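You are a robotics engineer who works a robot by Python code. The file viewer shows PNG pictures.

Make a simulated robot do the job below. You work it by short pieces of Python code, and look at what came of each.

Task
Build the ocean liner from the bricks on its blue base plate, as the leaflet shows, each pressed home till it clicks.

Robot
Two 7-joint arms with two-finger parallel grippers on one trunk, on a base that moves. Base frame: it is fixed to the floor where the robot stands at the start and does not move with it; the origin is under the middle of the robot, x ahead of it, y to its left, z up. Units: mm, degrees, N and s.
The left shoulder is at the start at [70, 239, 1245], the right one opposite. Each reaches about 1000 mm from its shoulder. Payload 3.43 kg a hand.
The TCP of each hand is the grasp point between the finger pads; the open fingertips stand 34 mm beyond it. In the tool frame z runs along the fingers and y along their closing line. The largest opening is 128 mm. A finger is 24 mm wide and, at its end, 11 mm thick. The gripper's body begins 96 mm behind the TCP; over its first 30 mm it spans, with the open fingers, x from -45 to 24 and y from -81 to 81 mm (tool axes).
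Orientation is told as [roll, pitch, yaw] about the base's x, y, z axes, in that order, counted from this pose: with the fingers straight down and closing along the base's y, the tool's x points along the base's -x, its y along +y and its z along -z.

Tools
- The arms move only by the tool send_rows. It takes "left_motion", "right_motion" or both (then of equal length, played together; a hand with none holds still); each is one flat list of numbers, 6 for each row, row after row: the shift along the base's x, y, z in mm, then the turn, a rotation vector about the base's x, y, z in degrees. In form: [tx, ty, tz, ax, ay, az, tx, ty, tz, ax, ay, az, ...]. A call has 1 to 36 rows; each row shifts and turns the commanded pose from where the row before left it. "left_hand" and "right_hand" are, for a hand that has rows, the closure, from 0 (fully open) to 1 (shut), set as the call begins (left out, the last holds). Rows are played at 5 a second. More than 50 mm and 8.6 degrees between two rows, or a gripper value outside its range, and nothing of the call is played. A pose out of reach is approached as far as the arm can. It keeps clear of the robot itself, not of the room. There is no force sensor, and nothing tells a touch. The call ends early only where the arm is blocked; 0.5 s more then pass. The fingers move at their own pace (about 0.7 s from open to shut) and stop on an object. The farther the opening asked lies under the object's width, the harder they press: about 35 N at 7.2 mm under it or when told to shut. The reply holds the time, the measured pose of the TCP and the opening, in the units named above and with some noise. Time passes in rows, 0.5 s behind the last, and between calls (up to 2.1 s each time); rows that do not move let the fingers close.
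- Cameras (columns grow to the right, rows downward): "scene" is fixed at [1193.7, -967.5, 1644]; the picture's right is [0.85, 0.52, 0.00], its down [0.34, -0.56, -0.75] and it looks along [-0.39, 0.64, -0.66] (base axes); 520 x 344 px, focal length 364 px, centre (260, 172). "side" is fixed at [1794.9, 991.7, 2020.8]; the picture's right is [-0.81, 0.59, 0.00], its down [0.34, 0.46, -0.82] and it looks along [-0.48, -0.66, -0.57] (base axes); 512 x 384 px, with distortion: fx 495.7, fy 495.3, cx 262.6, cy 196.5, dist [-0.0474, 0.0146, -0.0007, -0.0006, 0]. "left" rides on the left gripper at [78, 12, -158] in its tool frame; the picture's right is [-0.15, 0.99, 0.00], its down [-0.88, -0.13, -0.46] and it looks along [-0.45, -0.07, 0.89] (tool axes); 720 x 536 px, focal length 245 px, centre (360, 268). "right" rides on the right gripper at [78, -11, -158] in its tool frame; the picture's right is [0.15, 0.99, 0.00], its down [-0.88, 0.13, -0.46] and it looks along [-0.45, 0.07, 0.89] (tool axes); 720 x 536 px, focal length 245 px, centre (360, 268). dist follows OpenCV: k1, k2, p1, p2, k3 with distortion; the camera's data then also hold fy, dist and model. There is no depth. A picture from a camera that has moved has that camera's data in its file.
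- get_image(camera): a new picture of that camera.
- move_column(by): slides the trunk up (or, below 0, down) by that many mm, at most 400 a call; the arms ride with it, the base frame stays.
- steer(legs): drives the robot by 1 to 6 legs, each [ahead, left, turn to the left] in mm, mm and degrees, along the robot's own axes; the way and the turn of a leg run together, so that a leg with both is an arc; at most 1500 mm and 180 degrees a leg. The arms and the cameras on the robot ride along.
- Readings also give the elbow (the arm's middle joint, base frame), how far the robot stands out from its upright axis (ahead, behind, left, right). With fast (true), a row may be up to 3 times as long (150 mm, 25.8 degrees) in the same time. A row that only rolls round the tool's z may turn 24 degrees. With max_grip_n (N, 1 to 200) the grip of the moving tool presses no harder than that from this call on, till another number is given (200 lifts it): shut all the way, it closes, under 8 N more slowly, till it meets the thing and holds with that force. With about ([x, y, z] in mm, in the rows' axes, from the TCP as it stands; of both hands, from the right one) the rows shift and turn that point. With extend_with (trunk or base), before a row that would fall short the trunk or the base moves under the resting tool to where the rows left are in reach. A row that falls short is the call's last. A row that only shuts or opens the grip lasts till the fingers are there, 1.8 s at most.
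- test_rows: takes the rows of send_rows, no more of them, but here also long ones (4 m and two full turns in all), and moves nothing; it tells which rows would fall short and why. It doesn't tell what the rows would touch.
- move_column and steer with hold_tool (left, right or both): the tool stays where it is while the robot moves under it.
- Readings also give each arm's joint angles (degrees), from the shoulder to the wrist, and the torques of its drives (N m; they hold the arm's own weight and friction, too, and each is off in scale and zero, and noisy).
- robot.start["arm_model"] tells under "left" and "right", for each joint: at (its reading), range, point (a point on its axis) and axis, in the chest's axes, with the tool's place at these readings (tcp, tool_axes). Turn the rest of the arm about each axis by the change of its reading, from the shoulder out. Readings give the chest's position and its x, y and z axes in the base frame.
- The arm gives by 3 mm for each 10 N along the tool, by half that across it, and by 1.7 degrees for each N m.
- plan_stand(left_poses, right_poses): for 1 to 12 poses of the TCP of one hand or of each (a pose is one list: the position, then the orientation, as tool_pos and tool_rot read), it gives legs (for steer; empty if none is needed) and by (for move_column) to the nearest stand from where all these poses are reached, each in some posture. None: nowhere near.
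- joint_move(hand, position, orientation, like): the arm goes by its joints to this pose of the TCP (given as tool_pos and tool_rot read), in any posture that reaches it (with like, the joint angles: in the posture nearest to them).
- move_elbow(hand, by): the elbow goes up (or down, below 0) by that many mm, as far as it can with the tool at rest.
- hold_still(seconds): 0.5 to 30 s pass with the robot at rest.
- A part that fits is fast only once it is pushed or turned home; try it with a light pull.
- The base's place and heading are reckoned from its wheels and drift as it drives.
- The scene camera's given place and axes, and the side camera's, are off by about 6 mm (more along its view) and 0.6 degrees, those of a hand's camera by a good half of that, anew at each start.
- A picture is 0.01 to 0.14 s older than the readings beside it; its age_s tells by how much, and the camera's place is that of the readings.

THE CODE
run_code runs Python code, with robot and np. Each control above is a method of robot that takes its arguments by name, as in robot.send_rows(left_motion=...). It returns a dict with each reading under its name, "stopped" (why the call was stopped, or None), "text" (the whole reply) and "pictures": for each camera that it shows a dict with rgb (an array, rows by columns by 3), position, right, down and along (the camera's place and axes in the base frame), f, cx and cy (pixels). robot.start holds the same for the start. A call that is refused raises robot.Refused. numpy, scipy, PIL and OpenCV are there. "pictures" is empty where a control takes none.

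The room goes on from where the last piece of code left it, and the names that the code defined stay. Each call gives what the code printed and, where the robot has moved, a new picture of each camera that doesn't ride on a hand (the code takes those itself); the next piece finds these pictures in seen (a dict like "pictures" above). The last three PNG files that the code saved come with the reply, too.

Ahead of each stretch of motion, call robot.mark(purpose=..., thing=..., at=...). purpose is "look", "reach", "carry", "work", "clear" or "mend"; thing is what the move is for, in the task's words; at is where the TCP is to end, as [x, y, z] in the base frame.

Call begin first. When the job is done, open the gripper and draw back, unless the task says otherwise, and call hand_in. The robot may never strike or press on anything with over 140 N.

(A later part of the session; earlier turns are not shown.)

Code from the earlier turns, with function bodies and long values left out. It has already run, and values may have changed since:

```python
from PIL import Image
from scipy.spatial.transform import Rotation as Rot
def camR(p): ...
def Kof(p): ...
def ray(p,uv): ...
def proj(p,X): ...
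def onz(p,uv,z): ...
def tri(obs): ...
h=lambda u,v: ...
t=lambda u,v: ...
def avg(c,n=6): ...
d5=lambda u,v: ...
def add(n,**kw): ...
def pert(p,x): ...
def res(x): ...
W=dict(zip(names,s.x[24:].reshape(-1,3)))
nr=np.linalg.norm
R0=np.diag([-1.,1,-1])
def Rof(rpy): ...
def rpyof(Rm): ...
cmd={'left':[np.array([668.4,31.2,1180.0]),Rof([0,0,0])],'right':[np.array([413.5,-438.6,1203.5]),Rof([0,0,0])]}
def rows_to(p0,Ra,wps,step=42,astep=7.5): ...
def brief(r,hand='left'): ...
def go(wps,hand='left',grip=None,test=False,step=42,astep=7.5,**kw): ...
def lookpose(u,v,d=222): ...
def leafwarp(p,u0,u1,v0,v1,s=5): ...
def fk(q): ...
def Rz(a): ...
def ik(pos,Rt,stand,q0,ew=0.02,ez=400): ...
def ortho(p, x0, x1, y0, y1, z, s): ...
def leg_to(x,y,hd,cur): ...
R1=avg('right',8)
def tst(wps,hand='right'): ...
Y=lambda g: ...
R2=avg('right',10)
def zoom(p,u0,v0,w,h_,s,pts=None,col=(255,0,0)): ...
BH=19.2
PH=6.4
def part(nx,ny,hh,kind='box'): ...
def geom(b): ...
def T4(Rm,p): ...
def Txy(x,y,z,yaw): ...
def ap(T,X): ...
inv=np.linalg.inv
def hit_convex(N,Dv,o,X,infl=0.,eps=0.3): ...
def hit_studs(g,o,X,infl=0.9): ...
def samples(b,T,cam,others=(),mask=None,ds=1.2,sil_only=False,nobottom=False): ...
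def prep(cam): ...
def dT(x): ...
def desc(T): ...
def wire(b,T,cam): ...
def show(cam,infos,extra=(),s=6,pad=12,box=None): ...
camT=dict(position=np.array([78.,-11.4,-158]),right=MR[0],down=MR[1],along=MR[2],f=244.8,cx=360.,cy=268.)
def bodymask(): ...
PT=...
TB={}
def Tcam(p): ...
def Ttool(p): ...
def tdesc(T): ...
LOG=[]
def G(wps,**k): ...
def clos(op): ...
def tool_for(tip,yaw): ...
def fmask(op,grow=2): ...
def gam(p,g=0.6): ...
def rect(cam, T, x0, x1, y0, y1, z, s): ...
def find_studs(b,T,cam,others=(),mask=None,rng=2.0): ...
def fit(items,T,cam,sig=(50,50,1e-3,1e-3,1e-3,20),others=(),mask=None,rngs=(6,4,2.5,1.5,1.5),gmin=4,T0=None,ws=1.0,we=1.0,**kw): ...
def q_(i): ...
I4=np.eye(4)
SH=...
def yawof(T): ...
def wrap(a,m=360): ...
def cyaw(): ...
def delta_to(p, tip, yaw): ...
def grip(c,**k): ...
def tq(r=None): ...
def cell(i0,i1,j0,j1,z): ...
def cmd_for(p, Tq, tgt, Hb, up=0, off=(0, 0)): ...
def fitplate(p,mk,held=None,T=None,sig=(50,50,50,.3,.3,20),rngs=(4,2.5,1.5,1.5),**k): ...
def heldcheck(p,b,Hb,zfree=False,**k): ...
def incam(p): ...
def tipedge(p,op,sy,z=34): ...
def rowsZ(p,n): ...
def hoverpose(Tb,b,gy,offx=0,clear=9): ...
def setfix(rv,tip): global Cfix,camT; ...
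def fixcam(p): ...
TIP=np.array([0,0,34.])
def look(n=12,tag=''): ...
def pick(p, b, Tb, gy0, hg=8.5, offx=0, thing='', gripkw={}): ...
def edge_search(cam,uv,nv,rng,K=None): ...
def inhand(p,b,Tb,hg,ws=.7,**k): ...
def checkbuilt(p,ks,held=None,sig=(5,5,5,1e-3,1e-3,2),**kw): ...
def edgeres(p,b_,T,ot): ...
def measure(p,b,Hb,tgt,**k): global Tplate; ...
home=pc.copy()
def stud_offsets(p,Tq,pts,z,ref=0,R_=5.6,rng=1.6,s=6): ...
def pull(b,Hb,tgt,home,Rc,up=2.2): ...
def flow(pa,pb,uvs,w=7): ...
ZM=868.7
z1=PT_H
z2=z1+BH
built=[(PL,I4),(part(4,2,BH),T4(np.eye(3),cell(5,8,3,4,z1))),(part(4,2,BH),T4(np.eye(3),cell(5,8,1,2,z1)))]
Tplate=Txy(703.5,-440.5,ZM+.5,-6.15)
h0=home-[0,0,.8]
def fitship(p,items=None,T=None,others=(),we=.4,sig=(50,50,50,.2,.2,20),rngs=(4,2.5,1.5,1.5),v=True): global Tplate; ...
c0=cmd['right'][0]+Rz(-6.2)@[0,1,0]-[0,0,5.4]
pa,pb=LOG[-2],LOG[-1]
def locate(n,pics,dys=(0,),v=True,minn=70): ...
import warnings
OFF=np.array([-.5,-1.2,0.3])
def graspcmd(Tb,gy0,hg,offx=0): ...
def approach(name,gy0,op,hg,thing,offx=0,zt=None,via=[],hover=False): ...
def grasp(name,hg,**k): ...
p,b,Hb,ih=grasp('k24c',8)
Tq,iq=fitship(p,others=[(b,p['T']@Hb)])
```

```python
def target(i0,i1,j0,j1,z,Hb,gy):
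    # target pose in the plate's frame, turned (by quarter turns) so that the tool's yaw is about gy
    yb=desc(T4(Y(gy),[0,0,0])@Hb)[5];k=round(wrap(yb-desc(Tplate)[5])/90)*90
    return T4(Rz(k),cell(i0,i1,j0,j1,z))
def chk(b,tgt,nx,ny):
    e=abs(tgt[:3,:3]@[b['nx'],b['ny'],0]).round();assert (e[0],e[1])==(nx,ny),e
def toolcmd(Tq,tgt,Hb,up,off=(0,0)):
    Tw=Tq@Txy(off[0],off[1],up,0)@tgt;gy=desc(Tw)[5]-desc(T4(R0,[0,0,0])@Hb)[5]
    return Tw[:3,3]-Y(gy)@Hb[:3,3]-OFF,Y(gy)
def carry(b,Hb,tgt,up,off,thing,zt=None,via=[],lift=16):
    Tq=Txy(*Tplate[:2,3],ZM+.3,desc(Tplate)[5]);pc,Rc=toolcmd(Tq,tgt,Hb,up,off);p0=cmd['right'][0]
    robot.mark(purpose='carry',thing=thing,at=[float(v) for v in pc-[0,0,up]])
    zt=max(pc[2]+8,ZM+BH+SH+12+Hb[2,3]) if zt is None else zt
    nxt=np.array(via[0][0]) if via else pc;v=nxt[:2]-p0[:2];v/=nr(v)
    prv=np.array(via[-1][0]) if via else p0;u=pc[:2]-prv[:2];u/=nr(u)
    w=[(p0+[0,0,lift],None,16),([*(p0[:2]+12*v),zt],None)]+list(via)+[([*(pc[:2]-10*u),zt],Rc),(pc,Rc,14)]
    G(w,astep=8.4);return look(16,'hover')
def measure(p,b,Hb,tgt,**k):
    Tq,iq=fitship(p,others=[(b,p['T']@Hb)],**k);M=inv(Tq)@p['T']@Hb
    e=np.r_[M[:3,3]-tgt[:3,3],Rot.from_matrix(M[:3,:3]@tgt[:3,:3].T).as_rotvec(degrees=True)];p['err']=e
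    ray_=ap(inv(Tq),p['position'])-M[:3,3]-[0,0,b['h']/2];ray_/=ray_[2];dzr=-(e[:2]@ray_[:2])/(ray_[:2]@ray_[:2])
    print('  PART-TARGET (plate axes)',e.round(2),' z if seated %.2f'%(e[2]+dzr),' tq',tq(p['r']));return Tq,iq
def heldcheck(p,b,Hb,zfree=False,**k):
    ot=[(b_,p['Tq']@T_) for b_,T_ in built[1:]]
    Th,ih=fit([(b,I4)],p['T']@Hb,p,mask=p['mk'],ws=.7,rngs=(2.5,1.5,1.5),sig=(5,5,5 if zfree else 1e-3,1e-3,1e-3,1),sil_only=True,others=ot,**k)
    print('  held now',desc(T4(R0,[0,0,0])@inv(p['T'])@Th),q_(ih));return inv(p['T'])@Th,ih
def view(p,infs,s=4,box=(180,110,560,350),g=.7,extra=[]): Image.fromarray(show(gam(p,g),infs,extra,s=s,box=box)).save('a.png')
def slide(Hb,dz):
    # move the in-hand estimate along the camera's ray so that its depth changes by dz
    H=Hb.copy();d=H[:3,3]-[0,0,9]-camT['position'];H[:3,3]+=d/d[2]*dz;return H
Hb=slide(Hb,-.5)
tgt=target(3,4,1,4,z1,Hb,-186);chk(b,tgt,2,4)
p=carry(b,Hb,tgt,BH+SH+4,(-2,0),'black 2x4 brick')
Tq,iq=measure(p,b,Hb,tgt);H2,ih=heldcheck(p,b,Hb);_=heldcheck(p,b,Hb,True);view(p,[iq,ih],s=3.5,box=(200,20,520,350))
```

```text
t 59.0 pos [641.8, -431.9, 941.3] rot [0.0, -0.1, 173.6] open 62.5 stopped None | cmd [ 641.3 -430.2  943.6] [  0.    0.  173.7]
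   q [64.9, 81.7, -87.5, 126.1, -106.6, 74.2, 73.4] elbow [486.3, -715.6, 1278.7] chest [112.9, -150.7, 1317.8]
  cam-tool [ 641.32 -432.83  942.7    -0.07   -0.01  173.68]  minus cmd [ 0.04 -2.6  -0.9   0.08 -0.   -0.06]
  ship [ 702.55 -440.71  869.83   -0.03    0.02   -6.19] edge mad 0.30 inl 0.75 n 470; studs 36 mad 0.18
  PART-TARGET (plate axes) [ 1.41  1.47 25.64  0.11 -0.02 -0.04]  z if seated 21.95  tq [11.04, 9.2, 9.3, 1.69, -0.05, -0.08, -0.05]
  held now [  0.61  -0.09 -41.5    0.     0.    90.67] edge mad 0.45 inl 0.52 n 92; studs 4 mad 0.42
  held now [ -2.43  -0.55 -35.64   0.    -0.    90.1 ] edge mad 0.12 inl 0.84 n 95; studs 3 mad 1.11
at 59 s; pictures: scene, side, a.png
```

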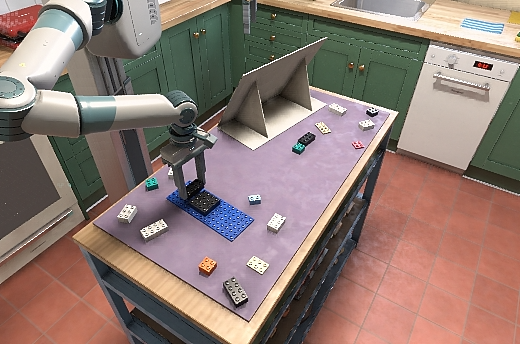

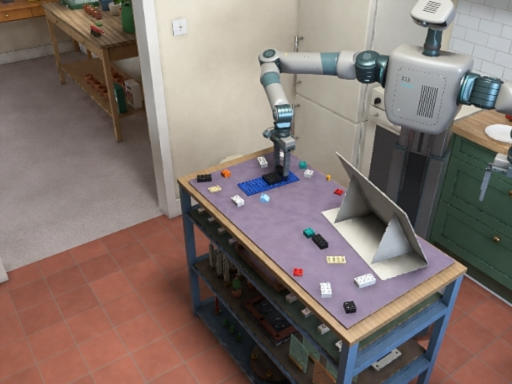

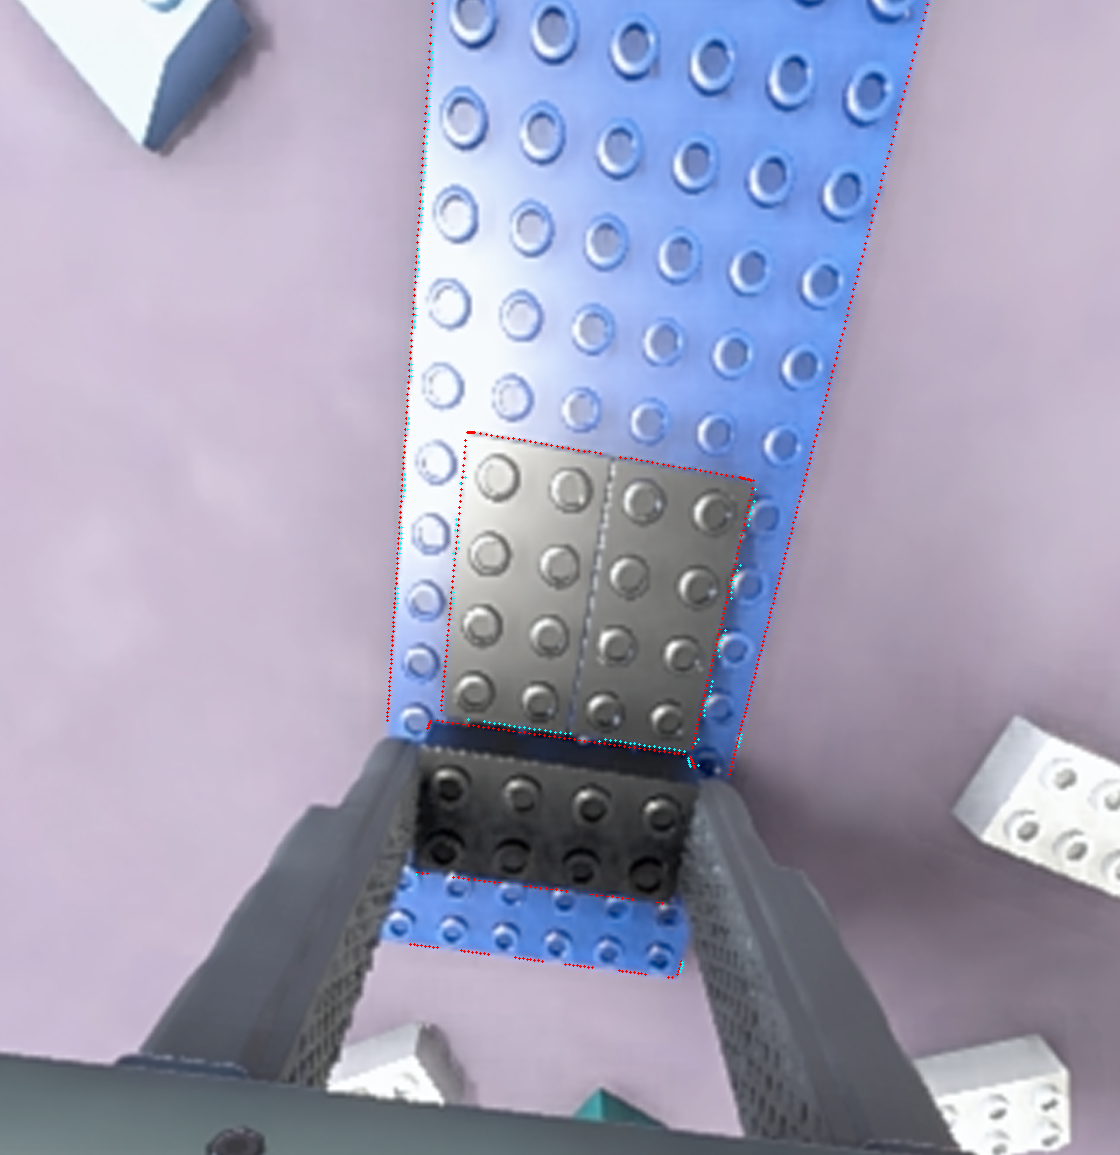

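```python
def heldflow(pg,p,b,Hb):
    g=geom(b);uv=proj(camT,ap(Hb,np.c_[g['studs'],np.full(len(g['studs']),b['h']+SH)]));f=flow(pg,p,uv,6);print('  held studs moved px',np.median(f,0).round(2));return np.median(f,0)
pg=LOG[-2];heldflow(pg,p,b,Hb)
def seat(p,b,Hb,tgt,away=(0,0),upa=14):
    away=np.array(away,float);Tq=p['Tq'];w=[];p0=cmd['right'][0]
    pc,Rc=cmd_for(p,Tq,tgt,Hb,up=SH+1.2,off=.15*away)
    if nr(away)>0 and p['err'][2]>upa+2:
        p1,_=cmd_for(p,Tq,tgt,Hb,up=p['err'][2]-2,off=1.4*away);pa,_=cmd_for(p,Tq,tgt,Hb,up=upa,off=1.4*away);w=[(p1,Rc,4),(pa,Rc,7)]
    G(w+[(pc,Rc,4.5),(pc,Rc)]);p=look(16,'near');measure(p,b,Hb,tgt);return p
p=seat(p,b,Hb,tgt,(-1,0));heldflow(pg,p,b,Hb)
```

```text
held studs moved px [-0.8   0.02]
t 60.6 pos [640.5, -432.6, 923.9] rot [0.0, 0.0, 173.6] open 62.5 stopped None | cmd [ 639.6 -431.5  923.7] [  0.    0.  173.8]
   q [62.8, 81.0, -88.4, 125.1, -108.7, 71.9, 73.7] elbow [488.7, -715.2, 1270.9] chest [112.6, -150.9, 1317.8]
  cam-tool [ 639.97 -433.23  922.93    0.01    0.13  173.62]  minus cmd [ 0.41 -1.69 -0.73 -0.02 -0.13 -0.17]
  ship [ 703.78 -439.82  869.08   -0.13   -0.03   -6.26] edge mad 0.29 inl 0.75 n 504; studs 38 mad 0.17
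  PART-TARGET (plate axes) [-0.9  -0.24  6.69  0.12 -0.09 -0.03]  z if seated 8.84  tq [11.54, 9.76, 9.01, 1.85, 0.09, 0.01, -0.11]
  held studs moved px [-0.77  0.01]
at 61 s; pictures: scene, side
```

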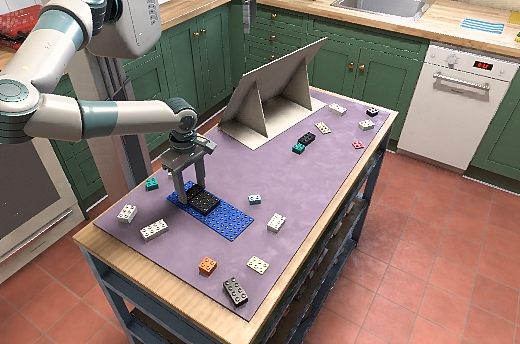

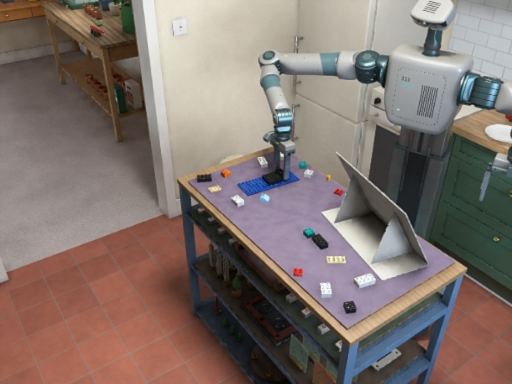

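```python
def overlay(p,b,T,box=(300,205,425,295),s=6,g=.5):
    X,Dn,K=samples(b,T,p,(),None,ds=2.5);i=dict(uv=proj(p,ap(T,X)),tg=np.zeros((len(X),2)),w=np.zeros(len(X)),e=np.zeros(len(X)))
    return show(gam(p,g),[i],[wire(b,T,p)],s=s,box=box)
Image.fromarray(np.concatenate([overlay(q,b,q['T']@Hb,s=7) for q in(pg,p)],1)).save('a.png')
_=heldcheck(p,b,Hb)
```

```text
held now [  0.87  -0.06 -41.5   -0.    -0.    90.06] edge mad 0.05 inl 1.00 n 34; studs 4 mad 0.29
at 61 s; pictures: a.png
```

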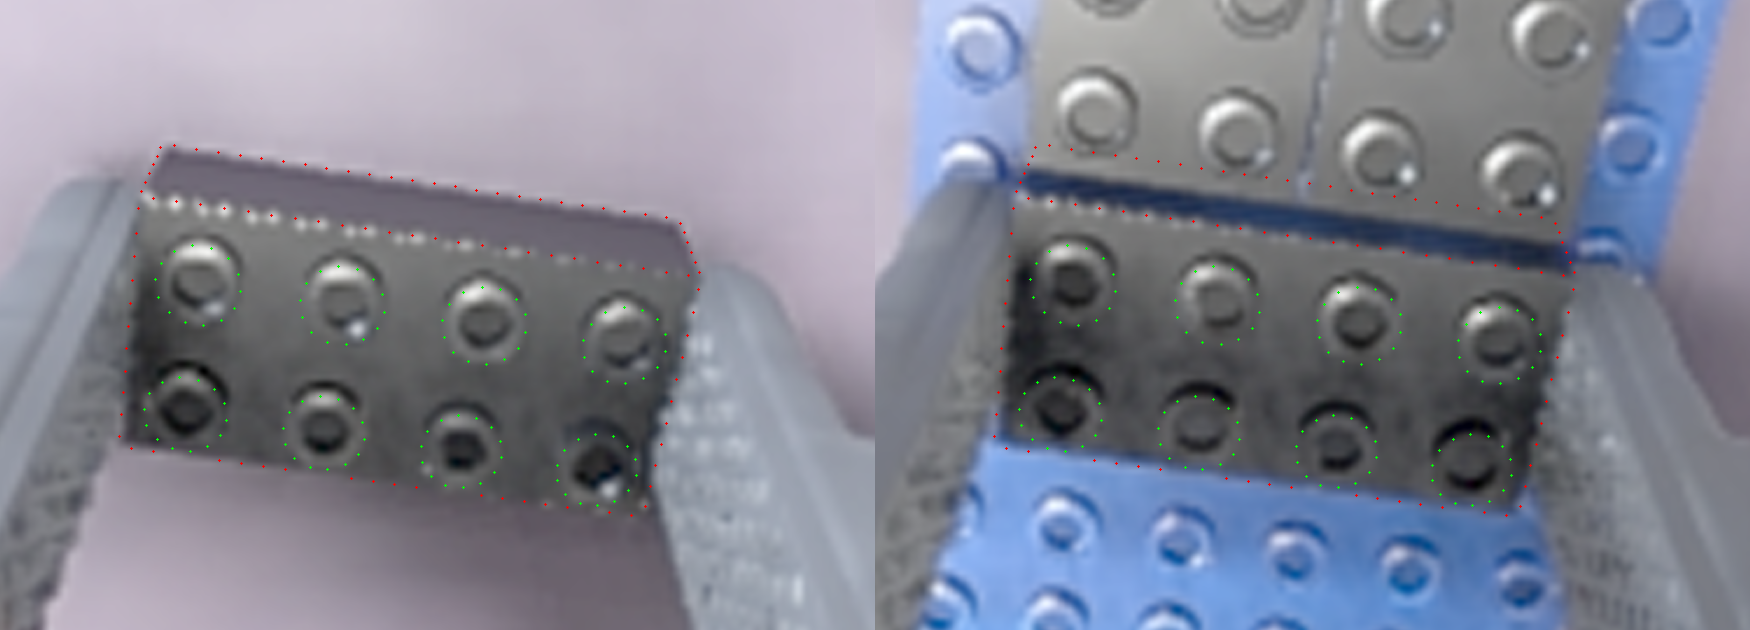

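```python
def press(p,b,Hb,tgt,thing,depth=12,off=(0,0)):
    global home,Rh
    home,Rh=cmd_for(p,p['Tq'],tgt,Hb,up=0,off=off)
    robot.mark(purpose='work',thing=thing,at=[float(v) for v in home])
    G([(home+[0,0,min(5.3,p['err'][2])],Rh),(home+[0,0,2],Rh,1.7),(home-[0,0,depth],Rh,4.7)]+rowsZ(home-[0,0,depth],3))
    p=look(16,'press');measure(p,b,Hb,tgt);return p
p=press(p,b,Hb,tgt,'black 2x4 brick');_=heldcheck(p,b,Hb)
Image.fromarray(overlay(p,b,p['T']@Hb,s=7,box=(290,150,435,300))).save('a.png')
```

```text
t 62.5 pos [639.6, -433.4, 916.6] rot [0.1, 0.1, 173.7] open 62.5 stopped None | cmd [ 640.5 -431.4  905. ] [  0.    0.  173.8]
   q [61.8, 80.5, -88.5, 124.0, -109.4, 71.1, 73.3] elbow [487.3, -712.8, 1268.6] chest [108.5, -150.7, 1319.4]
  cam-tool [ 640.6  -434.03  916.72    0.12    0.29  173.88]  minus cmd [ 0.12 -2.62 11.75 -0.15 -0.28  0.06]
  ship [ 703.69 -440.31  870.18   -0.11   -0.12   -5.99] edge mad 0.36 inl 0.72 n 442; studs 39 mad 0.21
  PART-TARGET (plate axes) [-0.03 -0.23 -0.53 -0.01 -0.18 -0.04]  z if seated -0.40  tq [3.23, 5.15, 2.28, -0.79, 0.03, -1.17, -0.07]
  held now [  1.04  -0.17 -41.5   -0.    -0.    90.27] edge mad 0.07 inl 1.00 n 34; studs 5 mad 0.31
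at 63 s; pictures: scene, side, a.png
```

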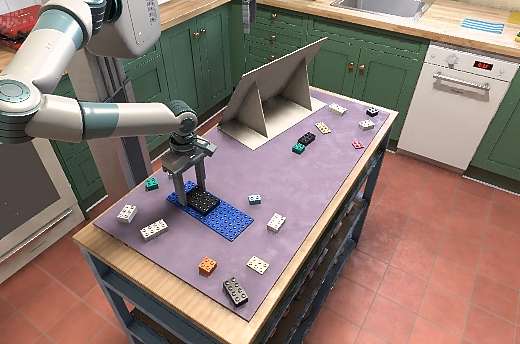

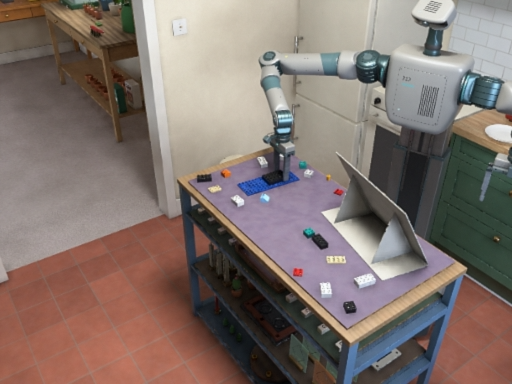

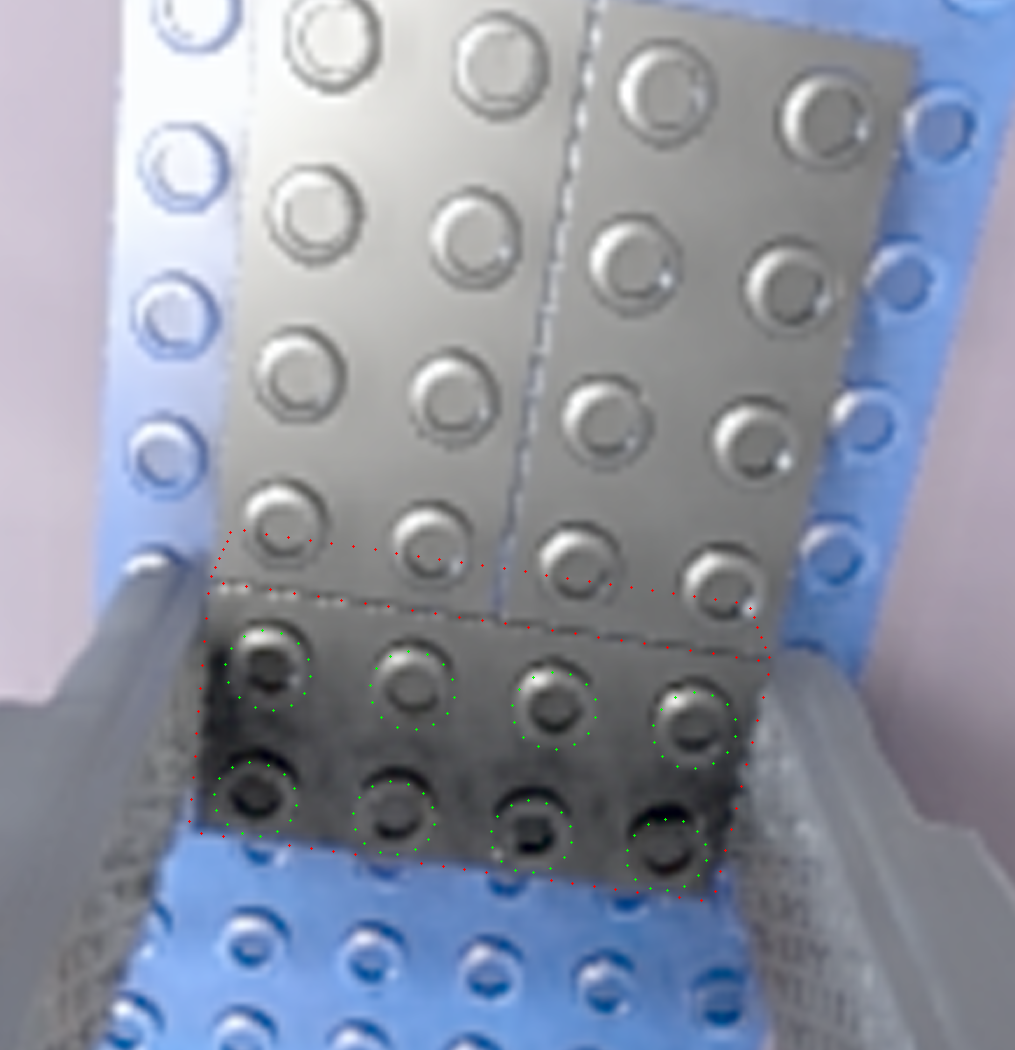

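```python
def pullcheck(p,b,Hb,tgt,up=2.0):
    global h0
    h0=home+[0,0,min(0.3,p['err'][2])]
    G([(h0,Rh,6.5),(h0+[0,0,up],Rh),(h0+[0,0,up],Rh),(h0,Rh)])
    p=look(12,'after pull');measure(p,b,Hb,tgt);return p
def release(b,tgt,op,up,thing):
    built.append((b,tgt));p0=cmd['right'][0]
    robot.mark(purpose='clear',thing=thing,at=[float(v) for v in p0+[0,0,up]])
    G(rowsZ(p0,1)+[(p0+[0,0,3],None),(p0+[0,0,up],None,16)],grip=clos(op))
def YY(g):
    return Y(g)
p=pullcheck(p,b,Hb,tgt)
assert p['err'][2]<.6
release(b,tgt,76,27,'black 2x4 brick')
tst([([917,-620,945],Y(-118)),([917,-620,910],Y(-118)),([917,-620,950],Y(-118)),([735,-445,950],Y(-186)),([735,-445,915],Y(-186)),([735,-445,950],Y(-186)),([800,-3,950],Y(-92)),([800,-3,910],Y(-92))])
```

```text
t 64.5 pos [639.6, -432.6, 916.3] rot [0.1, 0.1, 173.6] open 62.5 stopped None | cmd [ 640.5 -431.4  916.4] [  0.    0.  173.8]
   q [61.7, 80.6, -88.3, 124.7, -109.6, 71.4, 74.0] elbow [490.6, -716.2, 1268.6] chest [112.0, -151.4, 1317.6]
  cam-tool [ 639.99 -433.25  917.17    0.05    0.17  173.77]  minus cmd [-0.5  -1.83  0.74 -0.07 -0.17 -0.05]
  ship [ 702.97 -439.58  870.48   -0.09   -0.01   -6.11] edge mad 0.34 inl 0.72 n 445; studs 38 mad 0.18
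  PART-TARGET (plate axes) [-0.02 -0.23 -0.49  0.04 -0.16 -0.04]  z if seated -0.37  tq [10.34, 9.57, 8.53, 2.33, 0.2, -0.12, -0.01]
t 66.1 pos [638.4, -432.0, 944.1] rot [0.1, 0.1, 173.7] open 76.4 stopped None | cmd [ 640.5 -431.4  943.4] [  0.    0.  173.8]
   q [63.6, 81.9, -86.1, 126.7, -106.8, 74.6, 73.6] elbow [483.7, -715.8, 1278.7] chest [111.9, -151.4, 1317.6]
every row is in reach
at 66 s; pictures: scene, side
```

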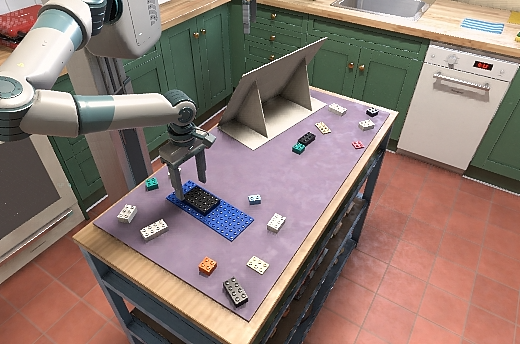

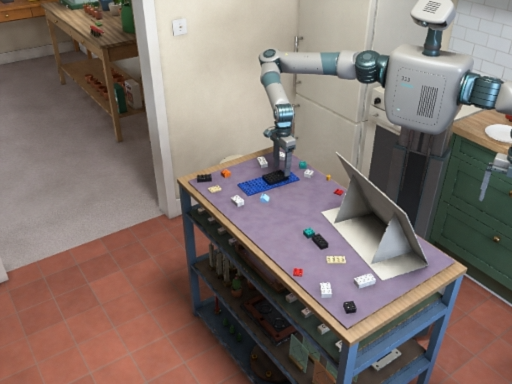

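```python
r=approach('k24e',-118,82,8,'black 2x4 brick',hover=True)
p=look(12,'hover k24e')
locate('k24e',[p],(0,-6,6));ib=p['last'][1];locate('tan23',[p],(0,-6,6));locate('w23b',[p]);
view(p,[ib],s=2,box=(0,0,720,380),g=.8)
```

```text
t 68.7 pos [917.8, -623.0, 936.7] rot [-0.1, 0.3, -118.0] open 82.4 stopped None | cmd [ 917.7 -619.1  935.4] [   0.    0. -118.]
   q [72.6, 63.2, -85.5, 49.1, -88.4, 76.5, -56.4] elbow [584.3, -625.3, 1250.4] chest [113.6, -151.9, 1314.2]
  cam-tool [ 918.69 -623.03  935.35   -0.25    0.3  -117.87]  minus cmd [ 0.95 -3.94 -0.05  0.38  0.08  0.13]
   k24e hover k24e [ 918.37 -618.81  -25.98] edge mad 0.07 inl 0.99 n 167; studs 8 mad 0.51
   tan23 hover k24e [ 921.5  -527.37   -3.49] edge mad 0.03 inl 1.00 n 124; studs 6 mad 1.25
at 69 s; pictures: scene, side, a.png
```

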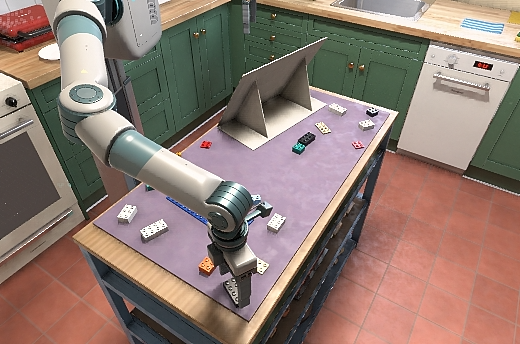

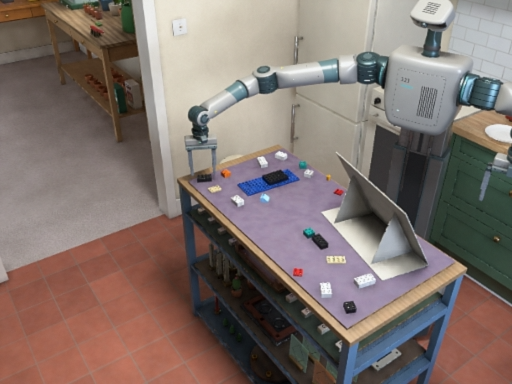

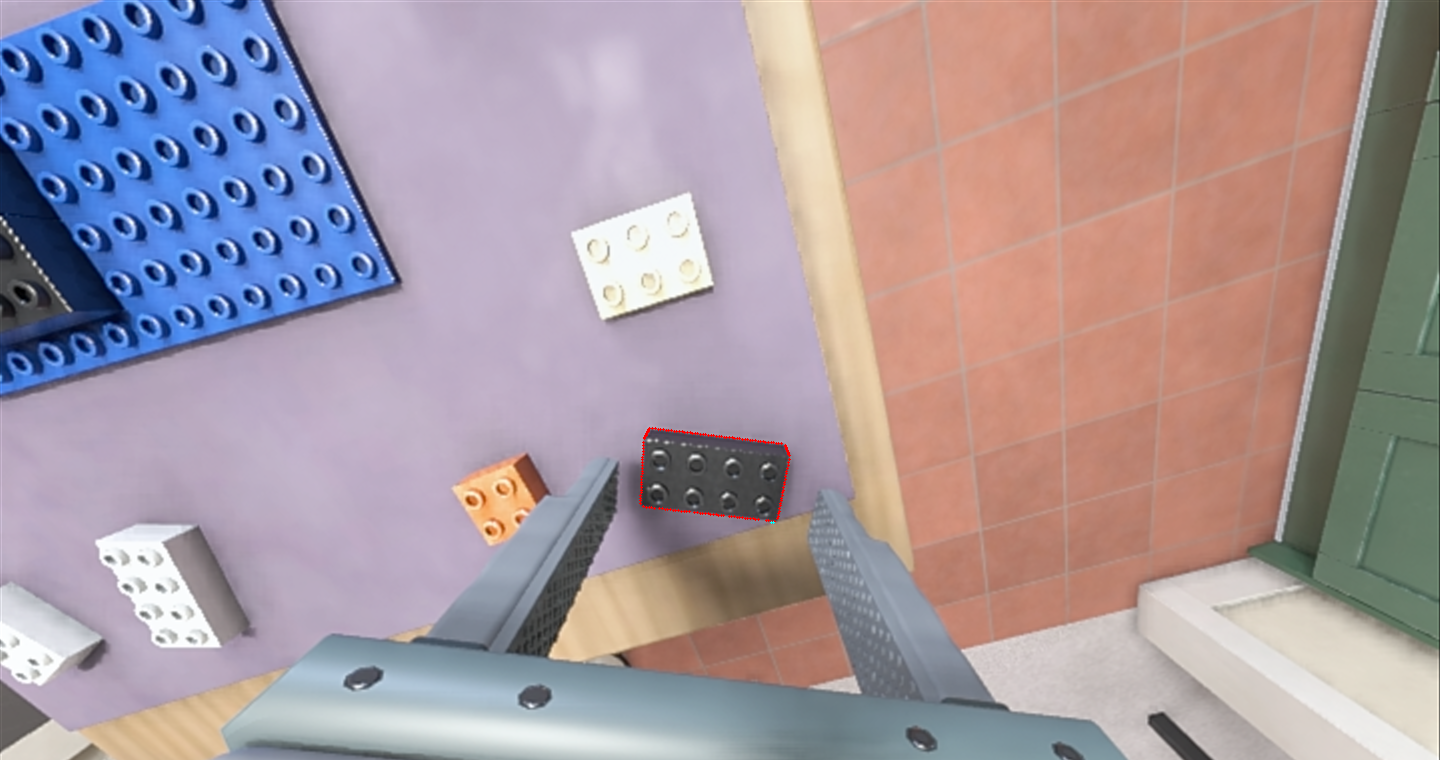

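```python
def descend(name,p,hg,offx=0,k=.5):
    pc,Rc=graspcmd(TB[name],yawof(p['cmd']),hg,offx);res=p['T'][:3,3]-p['cmd'][:3,3]-OFF;pc[:2]-=k*res[:2]
    mid=pc.copy();mid[2]=cmd['right'][0][2]-6
    return G([(mid,Rc),(pc,Rc,14)])
descend('k24e',p,8)
p,b,Hb,ih=grasp('k24e',8);pg=p
Tq,iq=fitship(p,others=[(b,p['T']@Hb)]);print('part in plate frame',desc(inv(Tq)@p['T']@Hb))
Image.fromarray(overlay(p,b,p['T']@Hb)).save('a.png')
```

```text
t 70.5 pos [918.7, -618.6, 910.2] rot [-0.1, 0.0, -115.7] open 82.4 stopped None | cmd [ 918.1 -616.2  910.4] [   0.    0. -116.]
   q [70.1, 61.7, -85.4, 47.3, -87.8, 74.1, -59.1] elbow [588.1, -616.1, 1237.7] chest [113.9, -151.8, 1314.2]
t 71.4 pos [918.5, -618.3, 910.4] rot [-0.2, 0.0, -115.8] open 62.1 stopped None | cmd [ 918.1 -616.2  910.4] [   0.    0. -116.]
   q [70.2, 61.7, -85.4, 47.3, -87.9, 74.2, -59.1] elbow [591.9, -616.6, 1237.7] chest [113.8, -151.7, 1314.2]
  cam-tool [ 918.97 -619.35  909.33   -0.2     0.25 -115.76]  minus cmd [ 0.83 -3.11 -1.07  0.31  0.07  0.22]
  in hand [  0.7   -0.29 -42.    -0.    -0.    89.79] edge mad 0.06 inl 1.00 n 91; studs 4 mad 0.45
  z free [  0.75  -0.29 -42.14]
  ship [ 702.44 -441.27  867.4    -0.08   -0.11   -6.07] edge mad 1.13 inl 0.35 n 213; studs 28 mad 0.08
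part in plate frame [ 233.57 -154.51   -0.72    0.29    0.33  -19.9 ]
at 71 s; pictures: scene, side, a.png
```

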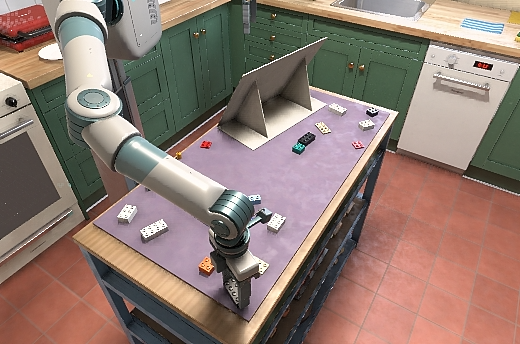

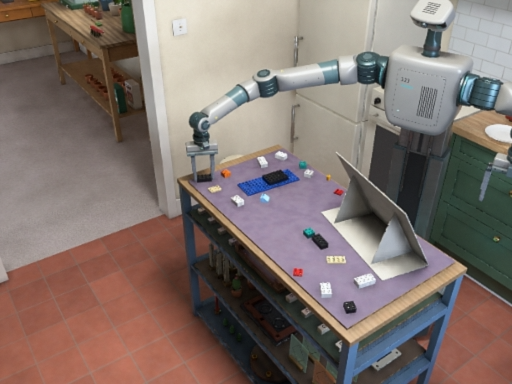

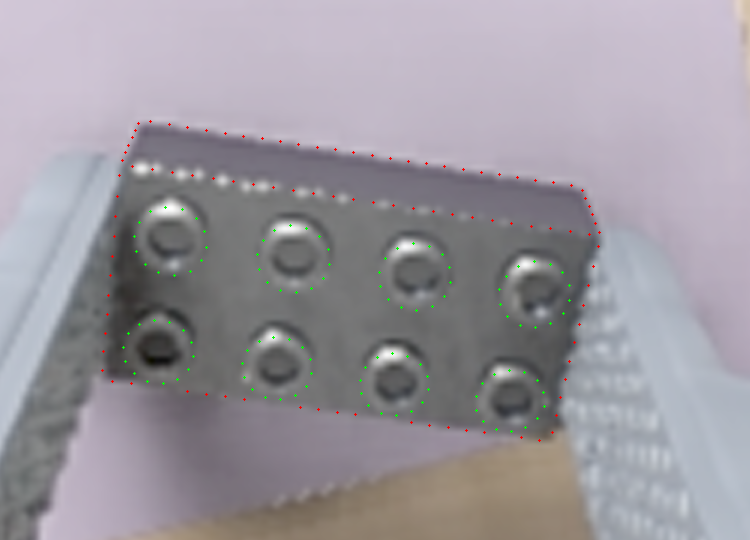

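```python
Image.fromarray(show(gam(pg,.7),[iq],[],s=5,box=(0,0,200,220))).save('b.png')
Hb=slide(Hb,-.4)
tgt=target(9,10,1,4,z1,Hb,-186);chk(b,tgt,2,4)
Tplate=Txy(703.3,-440,ZM+.8,-6.15)
p=carry(b,Hb,tgt,BH+SH+5,(2,0),'black 2x4 brick')
Tq,iq=measure(p,b,Hb,tgt);H2,ih=heldcheck(p,b,Hb);view(p,[iq,ih],s=3,box=(230,50,490,350))
```

```text
t 74.4 pos [737.2, -443.8, 945.2] rot [0.1, 0.1, 174.1] open 62.1 stopped None | cmd [ 738.1 -442.8  944.7] [  0.    0.  174.1]
   q [68.0, 75.9, -85.5, 109.0, -101.0, 75.7, 60.4] elbow [517.6, -691.8, 1271.1] chest [114.0, -152.0, 1319.7]
  cam-tool [ 738.1  -445.93  946.38    0.03    0.31  174.13]  minus cmd [ 0.   -3.12  1.68 -0.06 -0.31  0.07]
  ship [ 703.28 -440.22  869.17   -0.07   -0.07   -6.2 ] edge mad 0.25 inl 0.80 n 353; studs 36 mad 0.16
  PART-TARGET (plate axes) [ 2.97 -1.66 29.86  0.05 -0.24  0.12]  z if seated 23.47  tq [14.9, 8.49, 10.43, 1.03, 0.16, -0.08, 0.02]
  held now [ -0.17  -0.19 -41.6   -0.    -0.    90.04] edge mad 0.27 inl 0.80 n 93; studs 4 mad 0.34
at 74 s; pictures: scene, side, b.png, a.png
```

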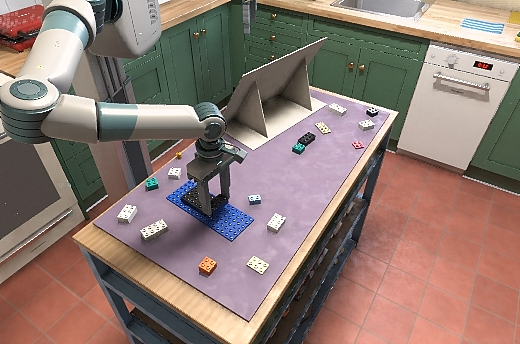

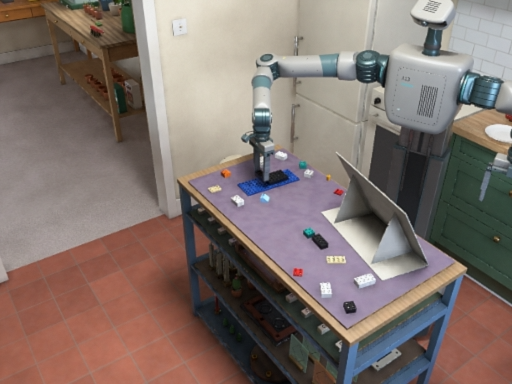

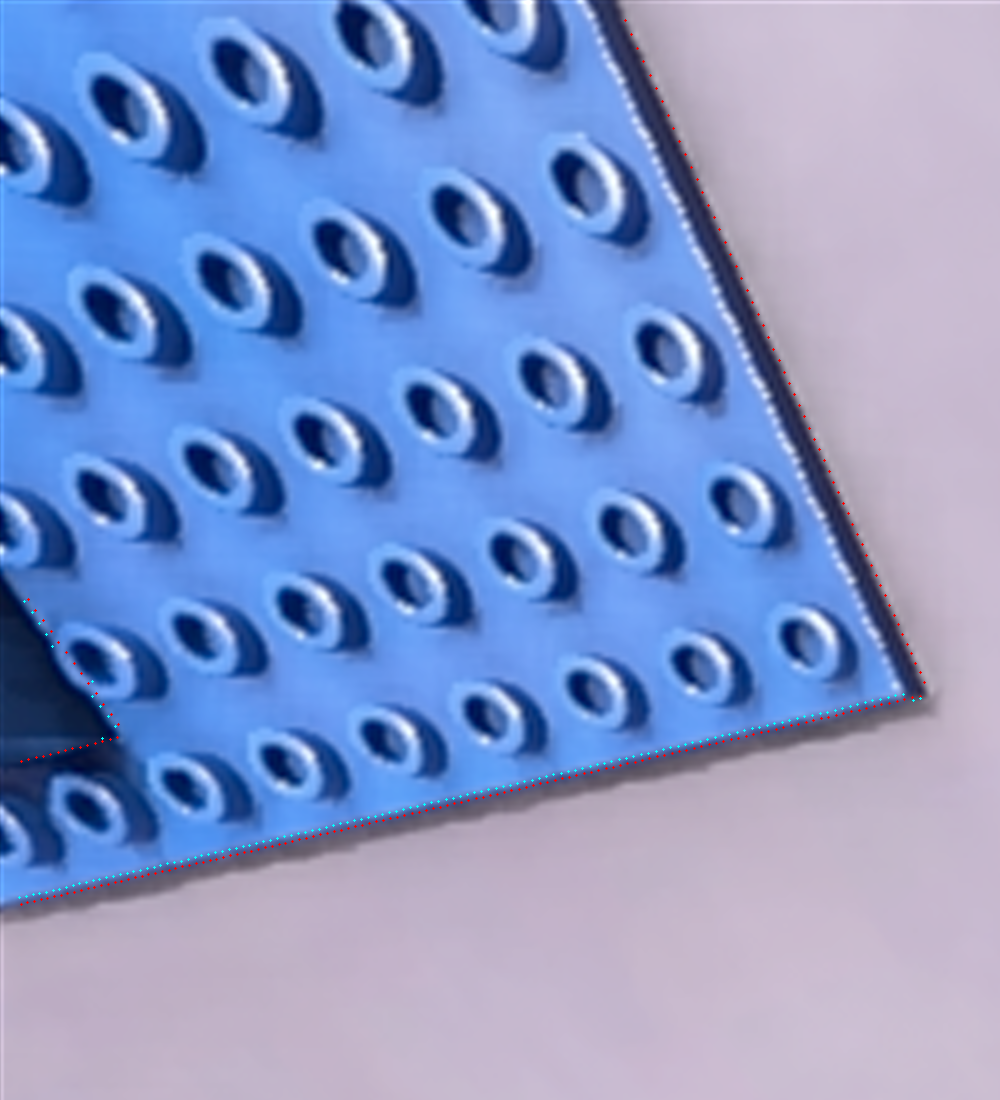

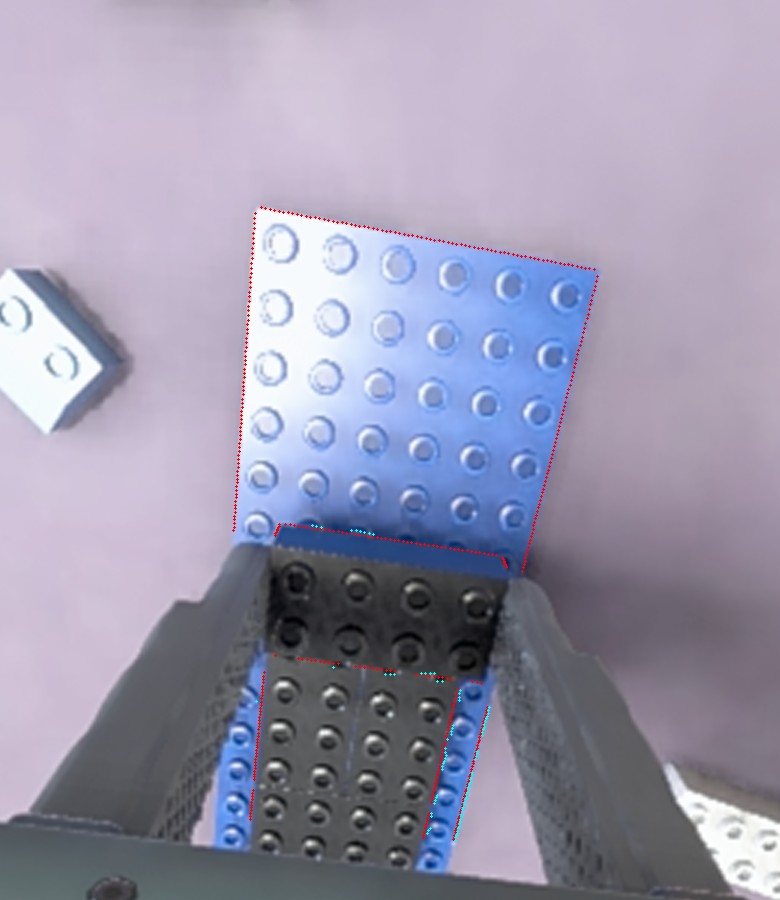

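```python
Image.fromarray(np.concatenate([overlay(q,b,q['T']@Hb,s=7) for q in(pg,p)],1)).save('a.png')
heldflow(pg,p,b,Hb)
for q in(pg,p):
    X,U,Wt=find_studs(b,q['T']@Hb,q,(),None);print((U-proj(q,ap(q['T']@Hb,X))).round(2).T,Wt.round(1))
```

```text
held studs moved px [-0.05 -0.67]
[[ 0.09 -0.04  0.05 -0.03  0.01 -0.16  0.02  0.22]
 [-0.24 -0.52 -0.35 -0.4  -0.52 -0.53 -0.42 -0.73]] [1 1 1 1 1 1 1 1]
[[ 0.2   0.49  0.63  0.18  0.3   0.12  0.27 -0.43]
 [-0.46 -0.86  0.34 -1.07 -0.77 -1.17 -0.66 -1.33]] [1 1 1 1 1 1 1 1]
at 74 s; pictures: a.png
```

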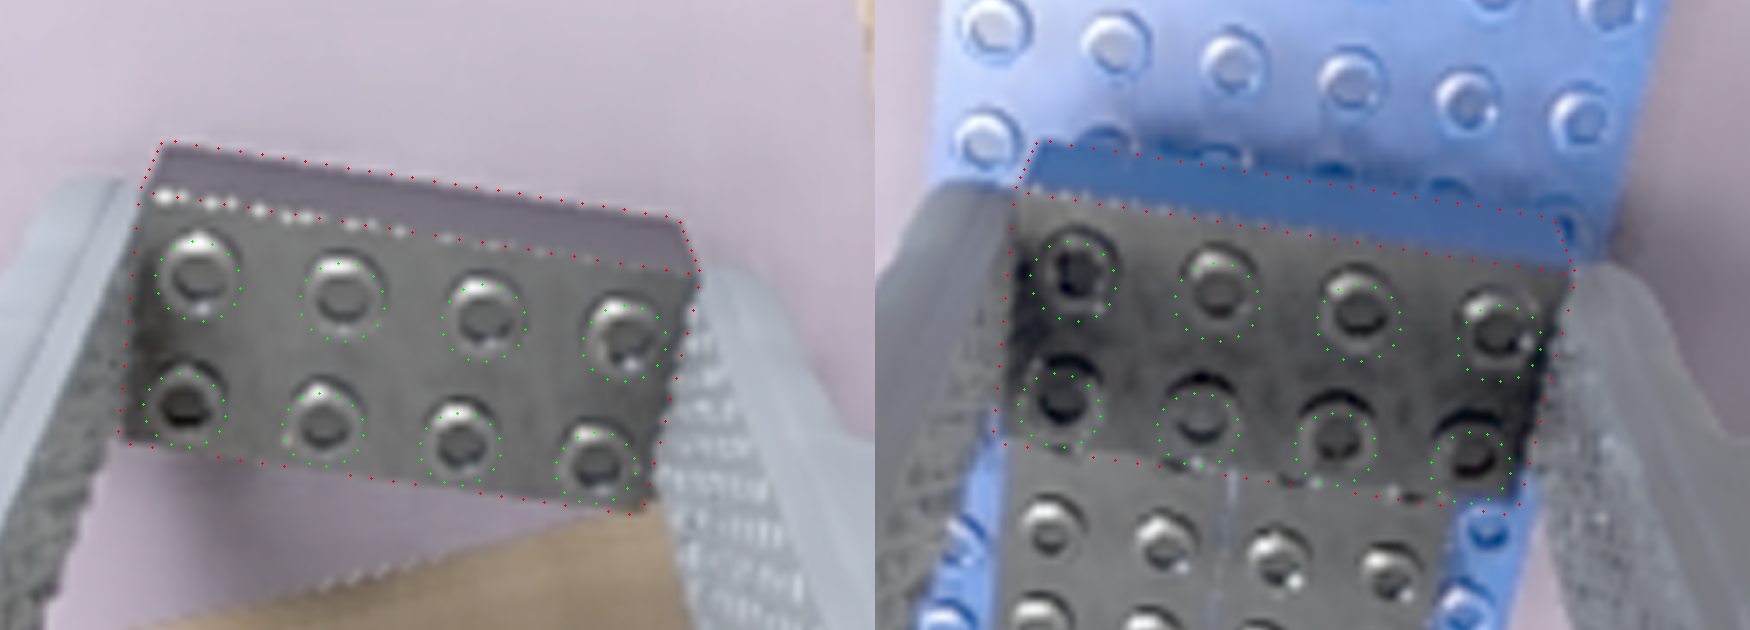

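```python
def sethand(Hb,x=None,y=None,z=None,yaw=None):
    d=desc(T4(R0,[0,0,0])@Hb)
    for k,v in((0,x),(1,y),(2,z),(5,yaw)):
        if v is not None: d[k]=v
    return T4(R0,[0,0,0])@Txy(d[0],d[1],d[2],d[5])
Hb=sethand(Hb,x=-.05,y=-.15,yaw=90.0)
measure(p,b,Hb,tgt)
p=seat(p,b,Hb,tgt,(1,0));H2,ih=heldcheck(p,b,Hb)
Image.fromarray(overlay(p,b,p['T']@Hb,s=6,box=(290,180,435,330))).save('a.png')
```

```text
ship [ 703.28 -440.22  869.17   -0.07   -0.07   -6.2 ] edge mad 0.25 inl 0.80 n 354; studs 36 mad 0.16
  PART-TARGET (plate axes) [ 3.54 -1.82 29.86  0.04 -0.24  0.34]  z if seated 22.15  tq [14.9, 8.49, 10.43, 1.03, 0.16, -0.08, 0.02]
t 76.0 pos [734.0, -440.0, 921.4] rot [0.2, 0.0, 173.7] open 62.1 stopped None | cmd [ 734.9 -440.7  920.5] [  0.    0.  173.7]
   q [65.6, 74.8, -86.2, 108.0, -102.8, 73.3, 61.6] elbow [519.9, -686.1, 1262.1] chest [113.6, -151.9, 1319.7]
  cam-tool [ 734.43 -441.73  921.51    0.14    0.31  173.76]  minus cmd [-0.52 -1.06  0.98 -0.17 -0.29  0.03]
  ship [ 702.44 -439.41  868.52   -0.12   -0.07   -6.36] edge mad 0.28 inl 0.85 n 339; studs 31 mad 0.20
  PART-TARGET (plate axes) [ 0.33  1.27  5.65 -0.02 -0.24  0.12]  z if seated 4.45  tq [14.07, 7.55, 9.49, 1.38, 0.3, 0.0, 0.01]
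  held now [ -0.11  -0.1  -41.6   -0.    -0.    90.24] edge mad 0.06 inl 0.91 n 85; studs 4 mad 0.41
at 76 s; pictures: scene, side, a.png
```

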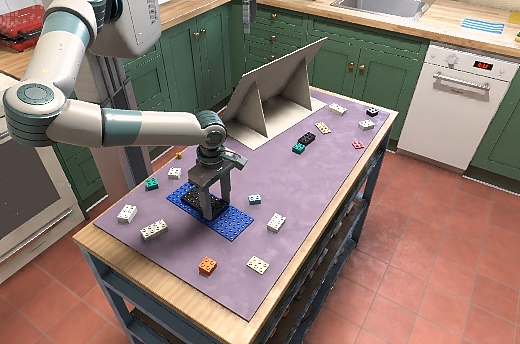

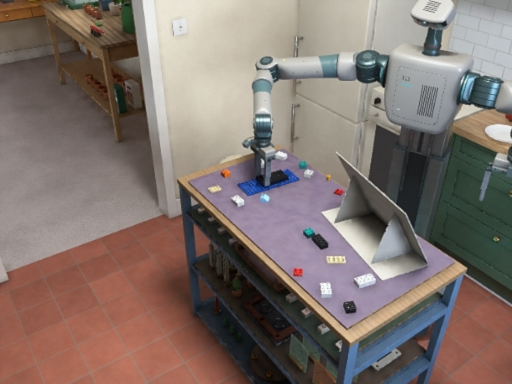

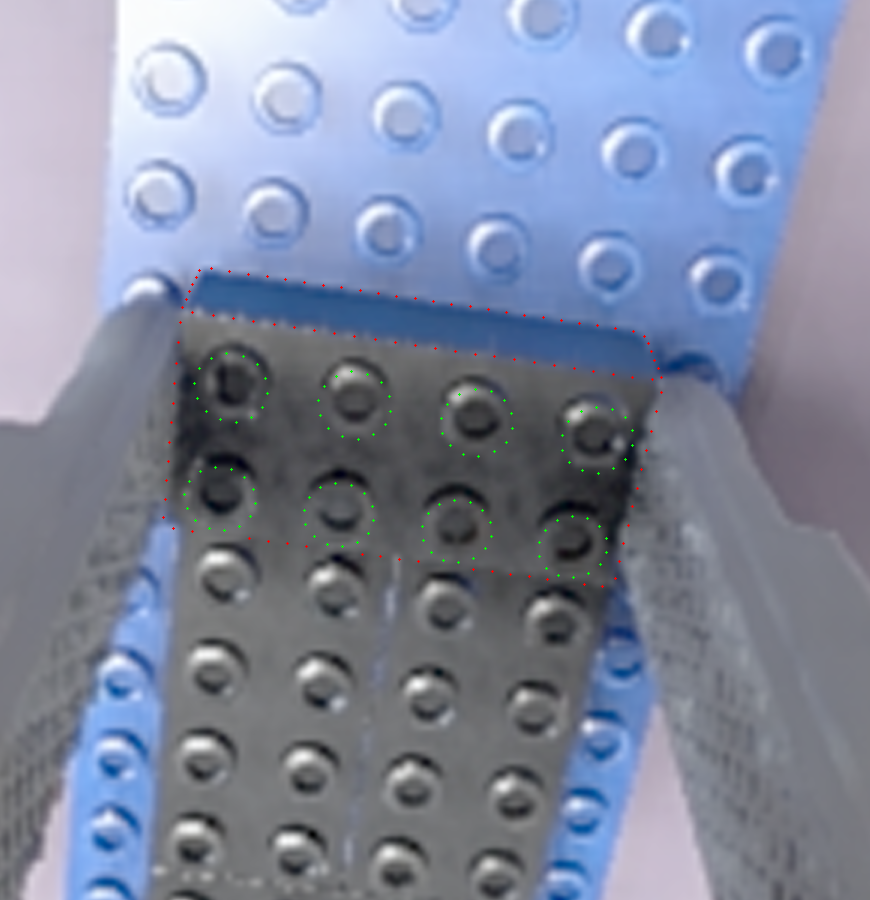

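```python
def refine(p,b,Hb,tgt,away=(0,0),tol=.75):
    for it in range(2):
        if nr(p['err'][:2]-.15*np.array(away))<tol and abs(p['err'][5])<.6: break
        pc,Rc=cmd_for(p,p['Tq'],tgt,Hb,up=SH+.8,off=.15*np.array(away));G([(pc,Rc),(pc,Rc)]);p=look(16,'near');measure(p,b,Hb,tgt)
    return p
p=refine(p,b,Hb,tgt,(1,0))
assert nr(p['err'][:2])<.9
p=press(p,b,Hb,tgt,'black 2x4 brick');_=heldcheck(p,b,Hb)
Image.fromarray(overlay(p,b,p['T']@Hb,s=5,box=(290,180,435,330))).save('a.png')
```

```text
t 76.4 pos [734.0, -439.9, 921.4] rot [0.2, 0.0, 173.6] open 62.1 stopped None | cmd [ 734.6 -441.9  920.2] [  0.    0.  173.6]
   q [65.6, 74.8, -86.2, 108.0, -102.7, 73.2, 61.5] elbow [519.9, -686.1, 1262.1] chest [112.3, -151.2, 1321.1]
  cam-tool [ 734.43 -441.71  921.56    0.12    0.27  173.72]  minus cmd [-0.19  0.19  1.38 -0.15 -0.26  0.11]
  ship [ 702.6  -439.65  868.57   -0.13   -0.09   -6.17] edge mad 0.35 inl 0.82 n 340; studs 31 mad 0.19
  PART-TARGET (plate axes) [ 0.13  1.41  5.65  0.01 -0.18 -0.11]  z if seated 4.88  tq [12.76, 9.04, 8.51, 0.33, 0.03, 0.17, -0.08]
t 77.1 pos [735.9, -443.2, 920.8] rot [0.1, -0.1, 173.6] open 62.1 stopped None | cmd [ 734.5 -443.3  919.8] [  0.    0.  173.7]
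   q [65.5, 75.0, -86.2, 107.8, -102.5, 73.0, 61.2] elbow [523.6, -690.5, 1263.1] chest [112.5, -151.3, 1321.0]
  cam-tool [ 734.29 -444.49  921.77    0.06    0.1   173.79]  minus cmd [-0.2  -1.18  1.94 -0.07 -0.09  0.07]
  ship [ 702.26 -440.76  869.21   -0.1    -0.1    -6.  ] edge mad 0.31 inl 0.85 n 324; studs 31 mad 0.18
  PART-TARGET (plate axes) [ 0.38 -0.27  5.21  0.04 -0.01 -0.21]  z if seated 4.41  tq [13.74, 8.77, 9.26, 0.43, -0.14, 0.31, -0.01]
t 79.0 pos [734.1, -443.0, 917.9] rot [0.1, 0.1, 174.0] open 62.1 stopped None | cmd [ 734.1 -443.   902.6] [  0.    0.  173.9]
   q [69.0, 74.8, -90.7, 107.4, -102.1, 71.8, 60.9] elbow [524.4, -687.9, 1263.9] chest [108.9, -150.4, 1315.8]
  cam-tool [ 735.73 -443.78  917.71    0.04    0.29  174.07]  minus cmd [ 1.58 -0.77 15.09 -0.07 -0.29  0.14]
  ship [ 703.75 -440.2   868.96   -0.09   -0.09   -5.79] edge mad 0.33 inl 0.85 n 317; studs 32 mad 0.21
  PART-TARGET (plate axes) [ 0.44 -0.23  1.41  0.05 -0.21 -0.14]  z if seated 0.43  tq [3.38, 2.29, 0.79, 0.3, 0.34, -1.16, -0.03]
  held now [ -0.03  -0.15 -41.6   -0.     0.    90.26] edge mad 0.05 inl 1.00 n 64; studs 4 mad 0.27
at 79 s; pictures: scene, side, a.png
```

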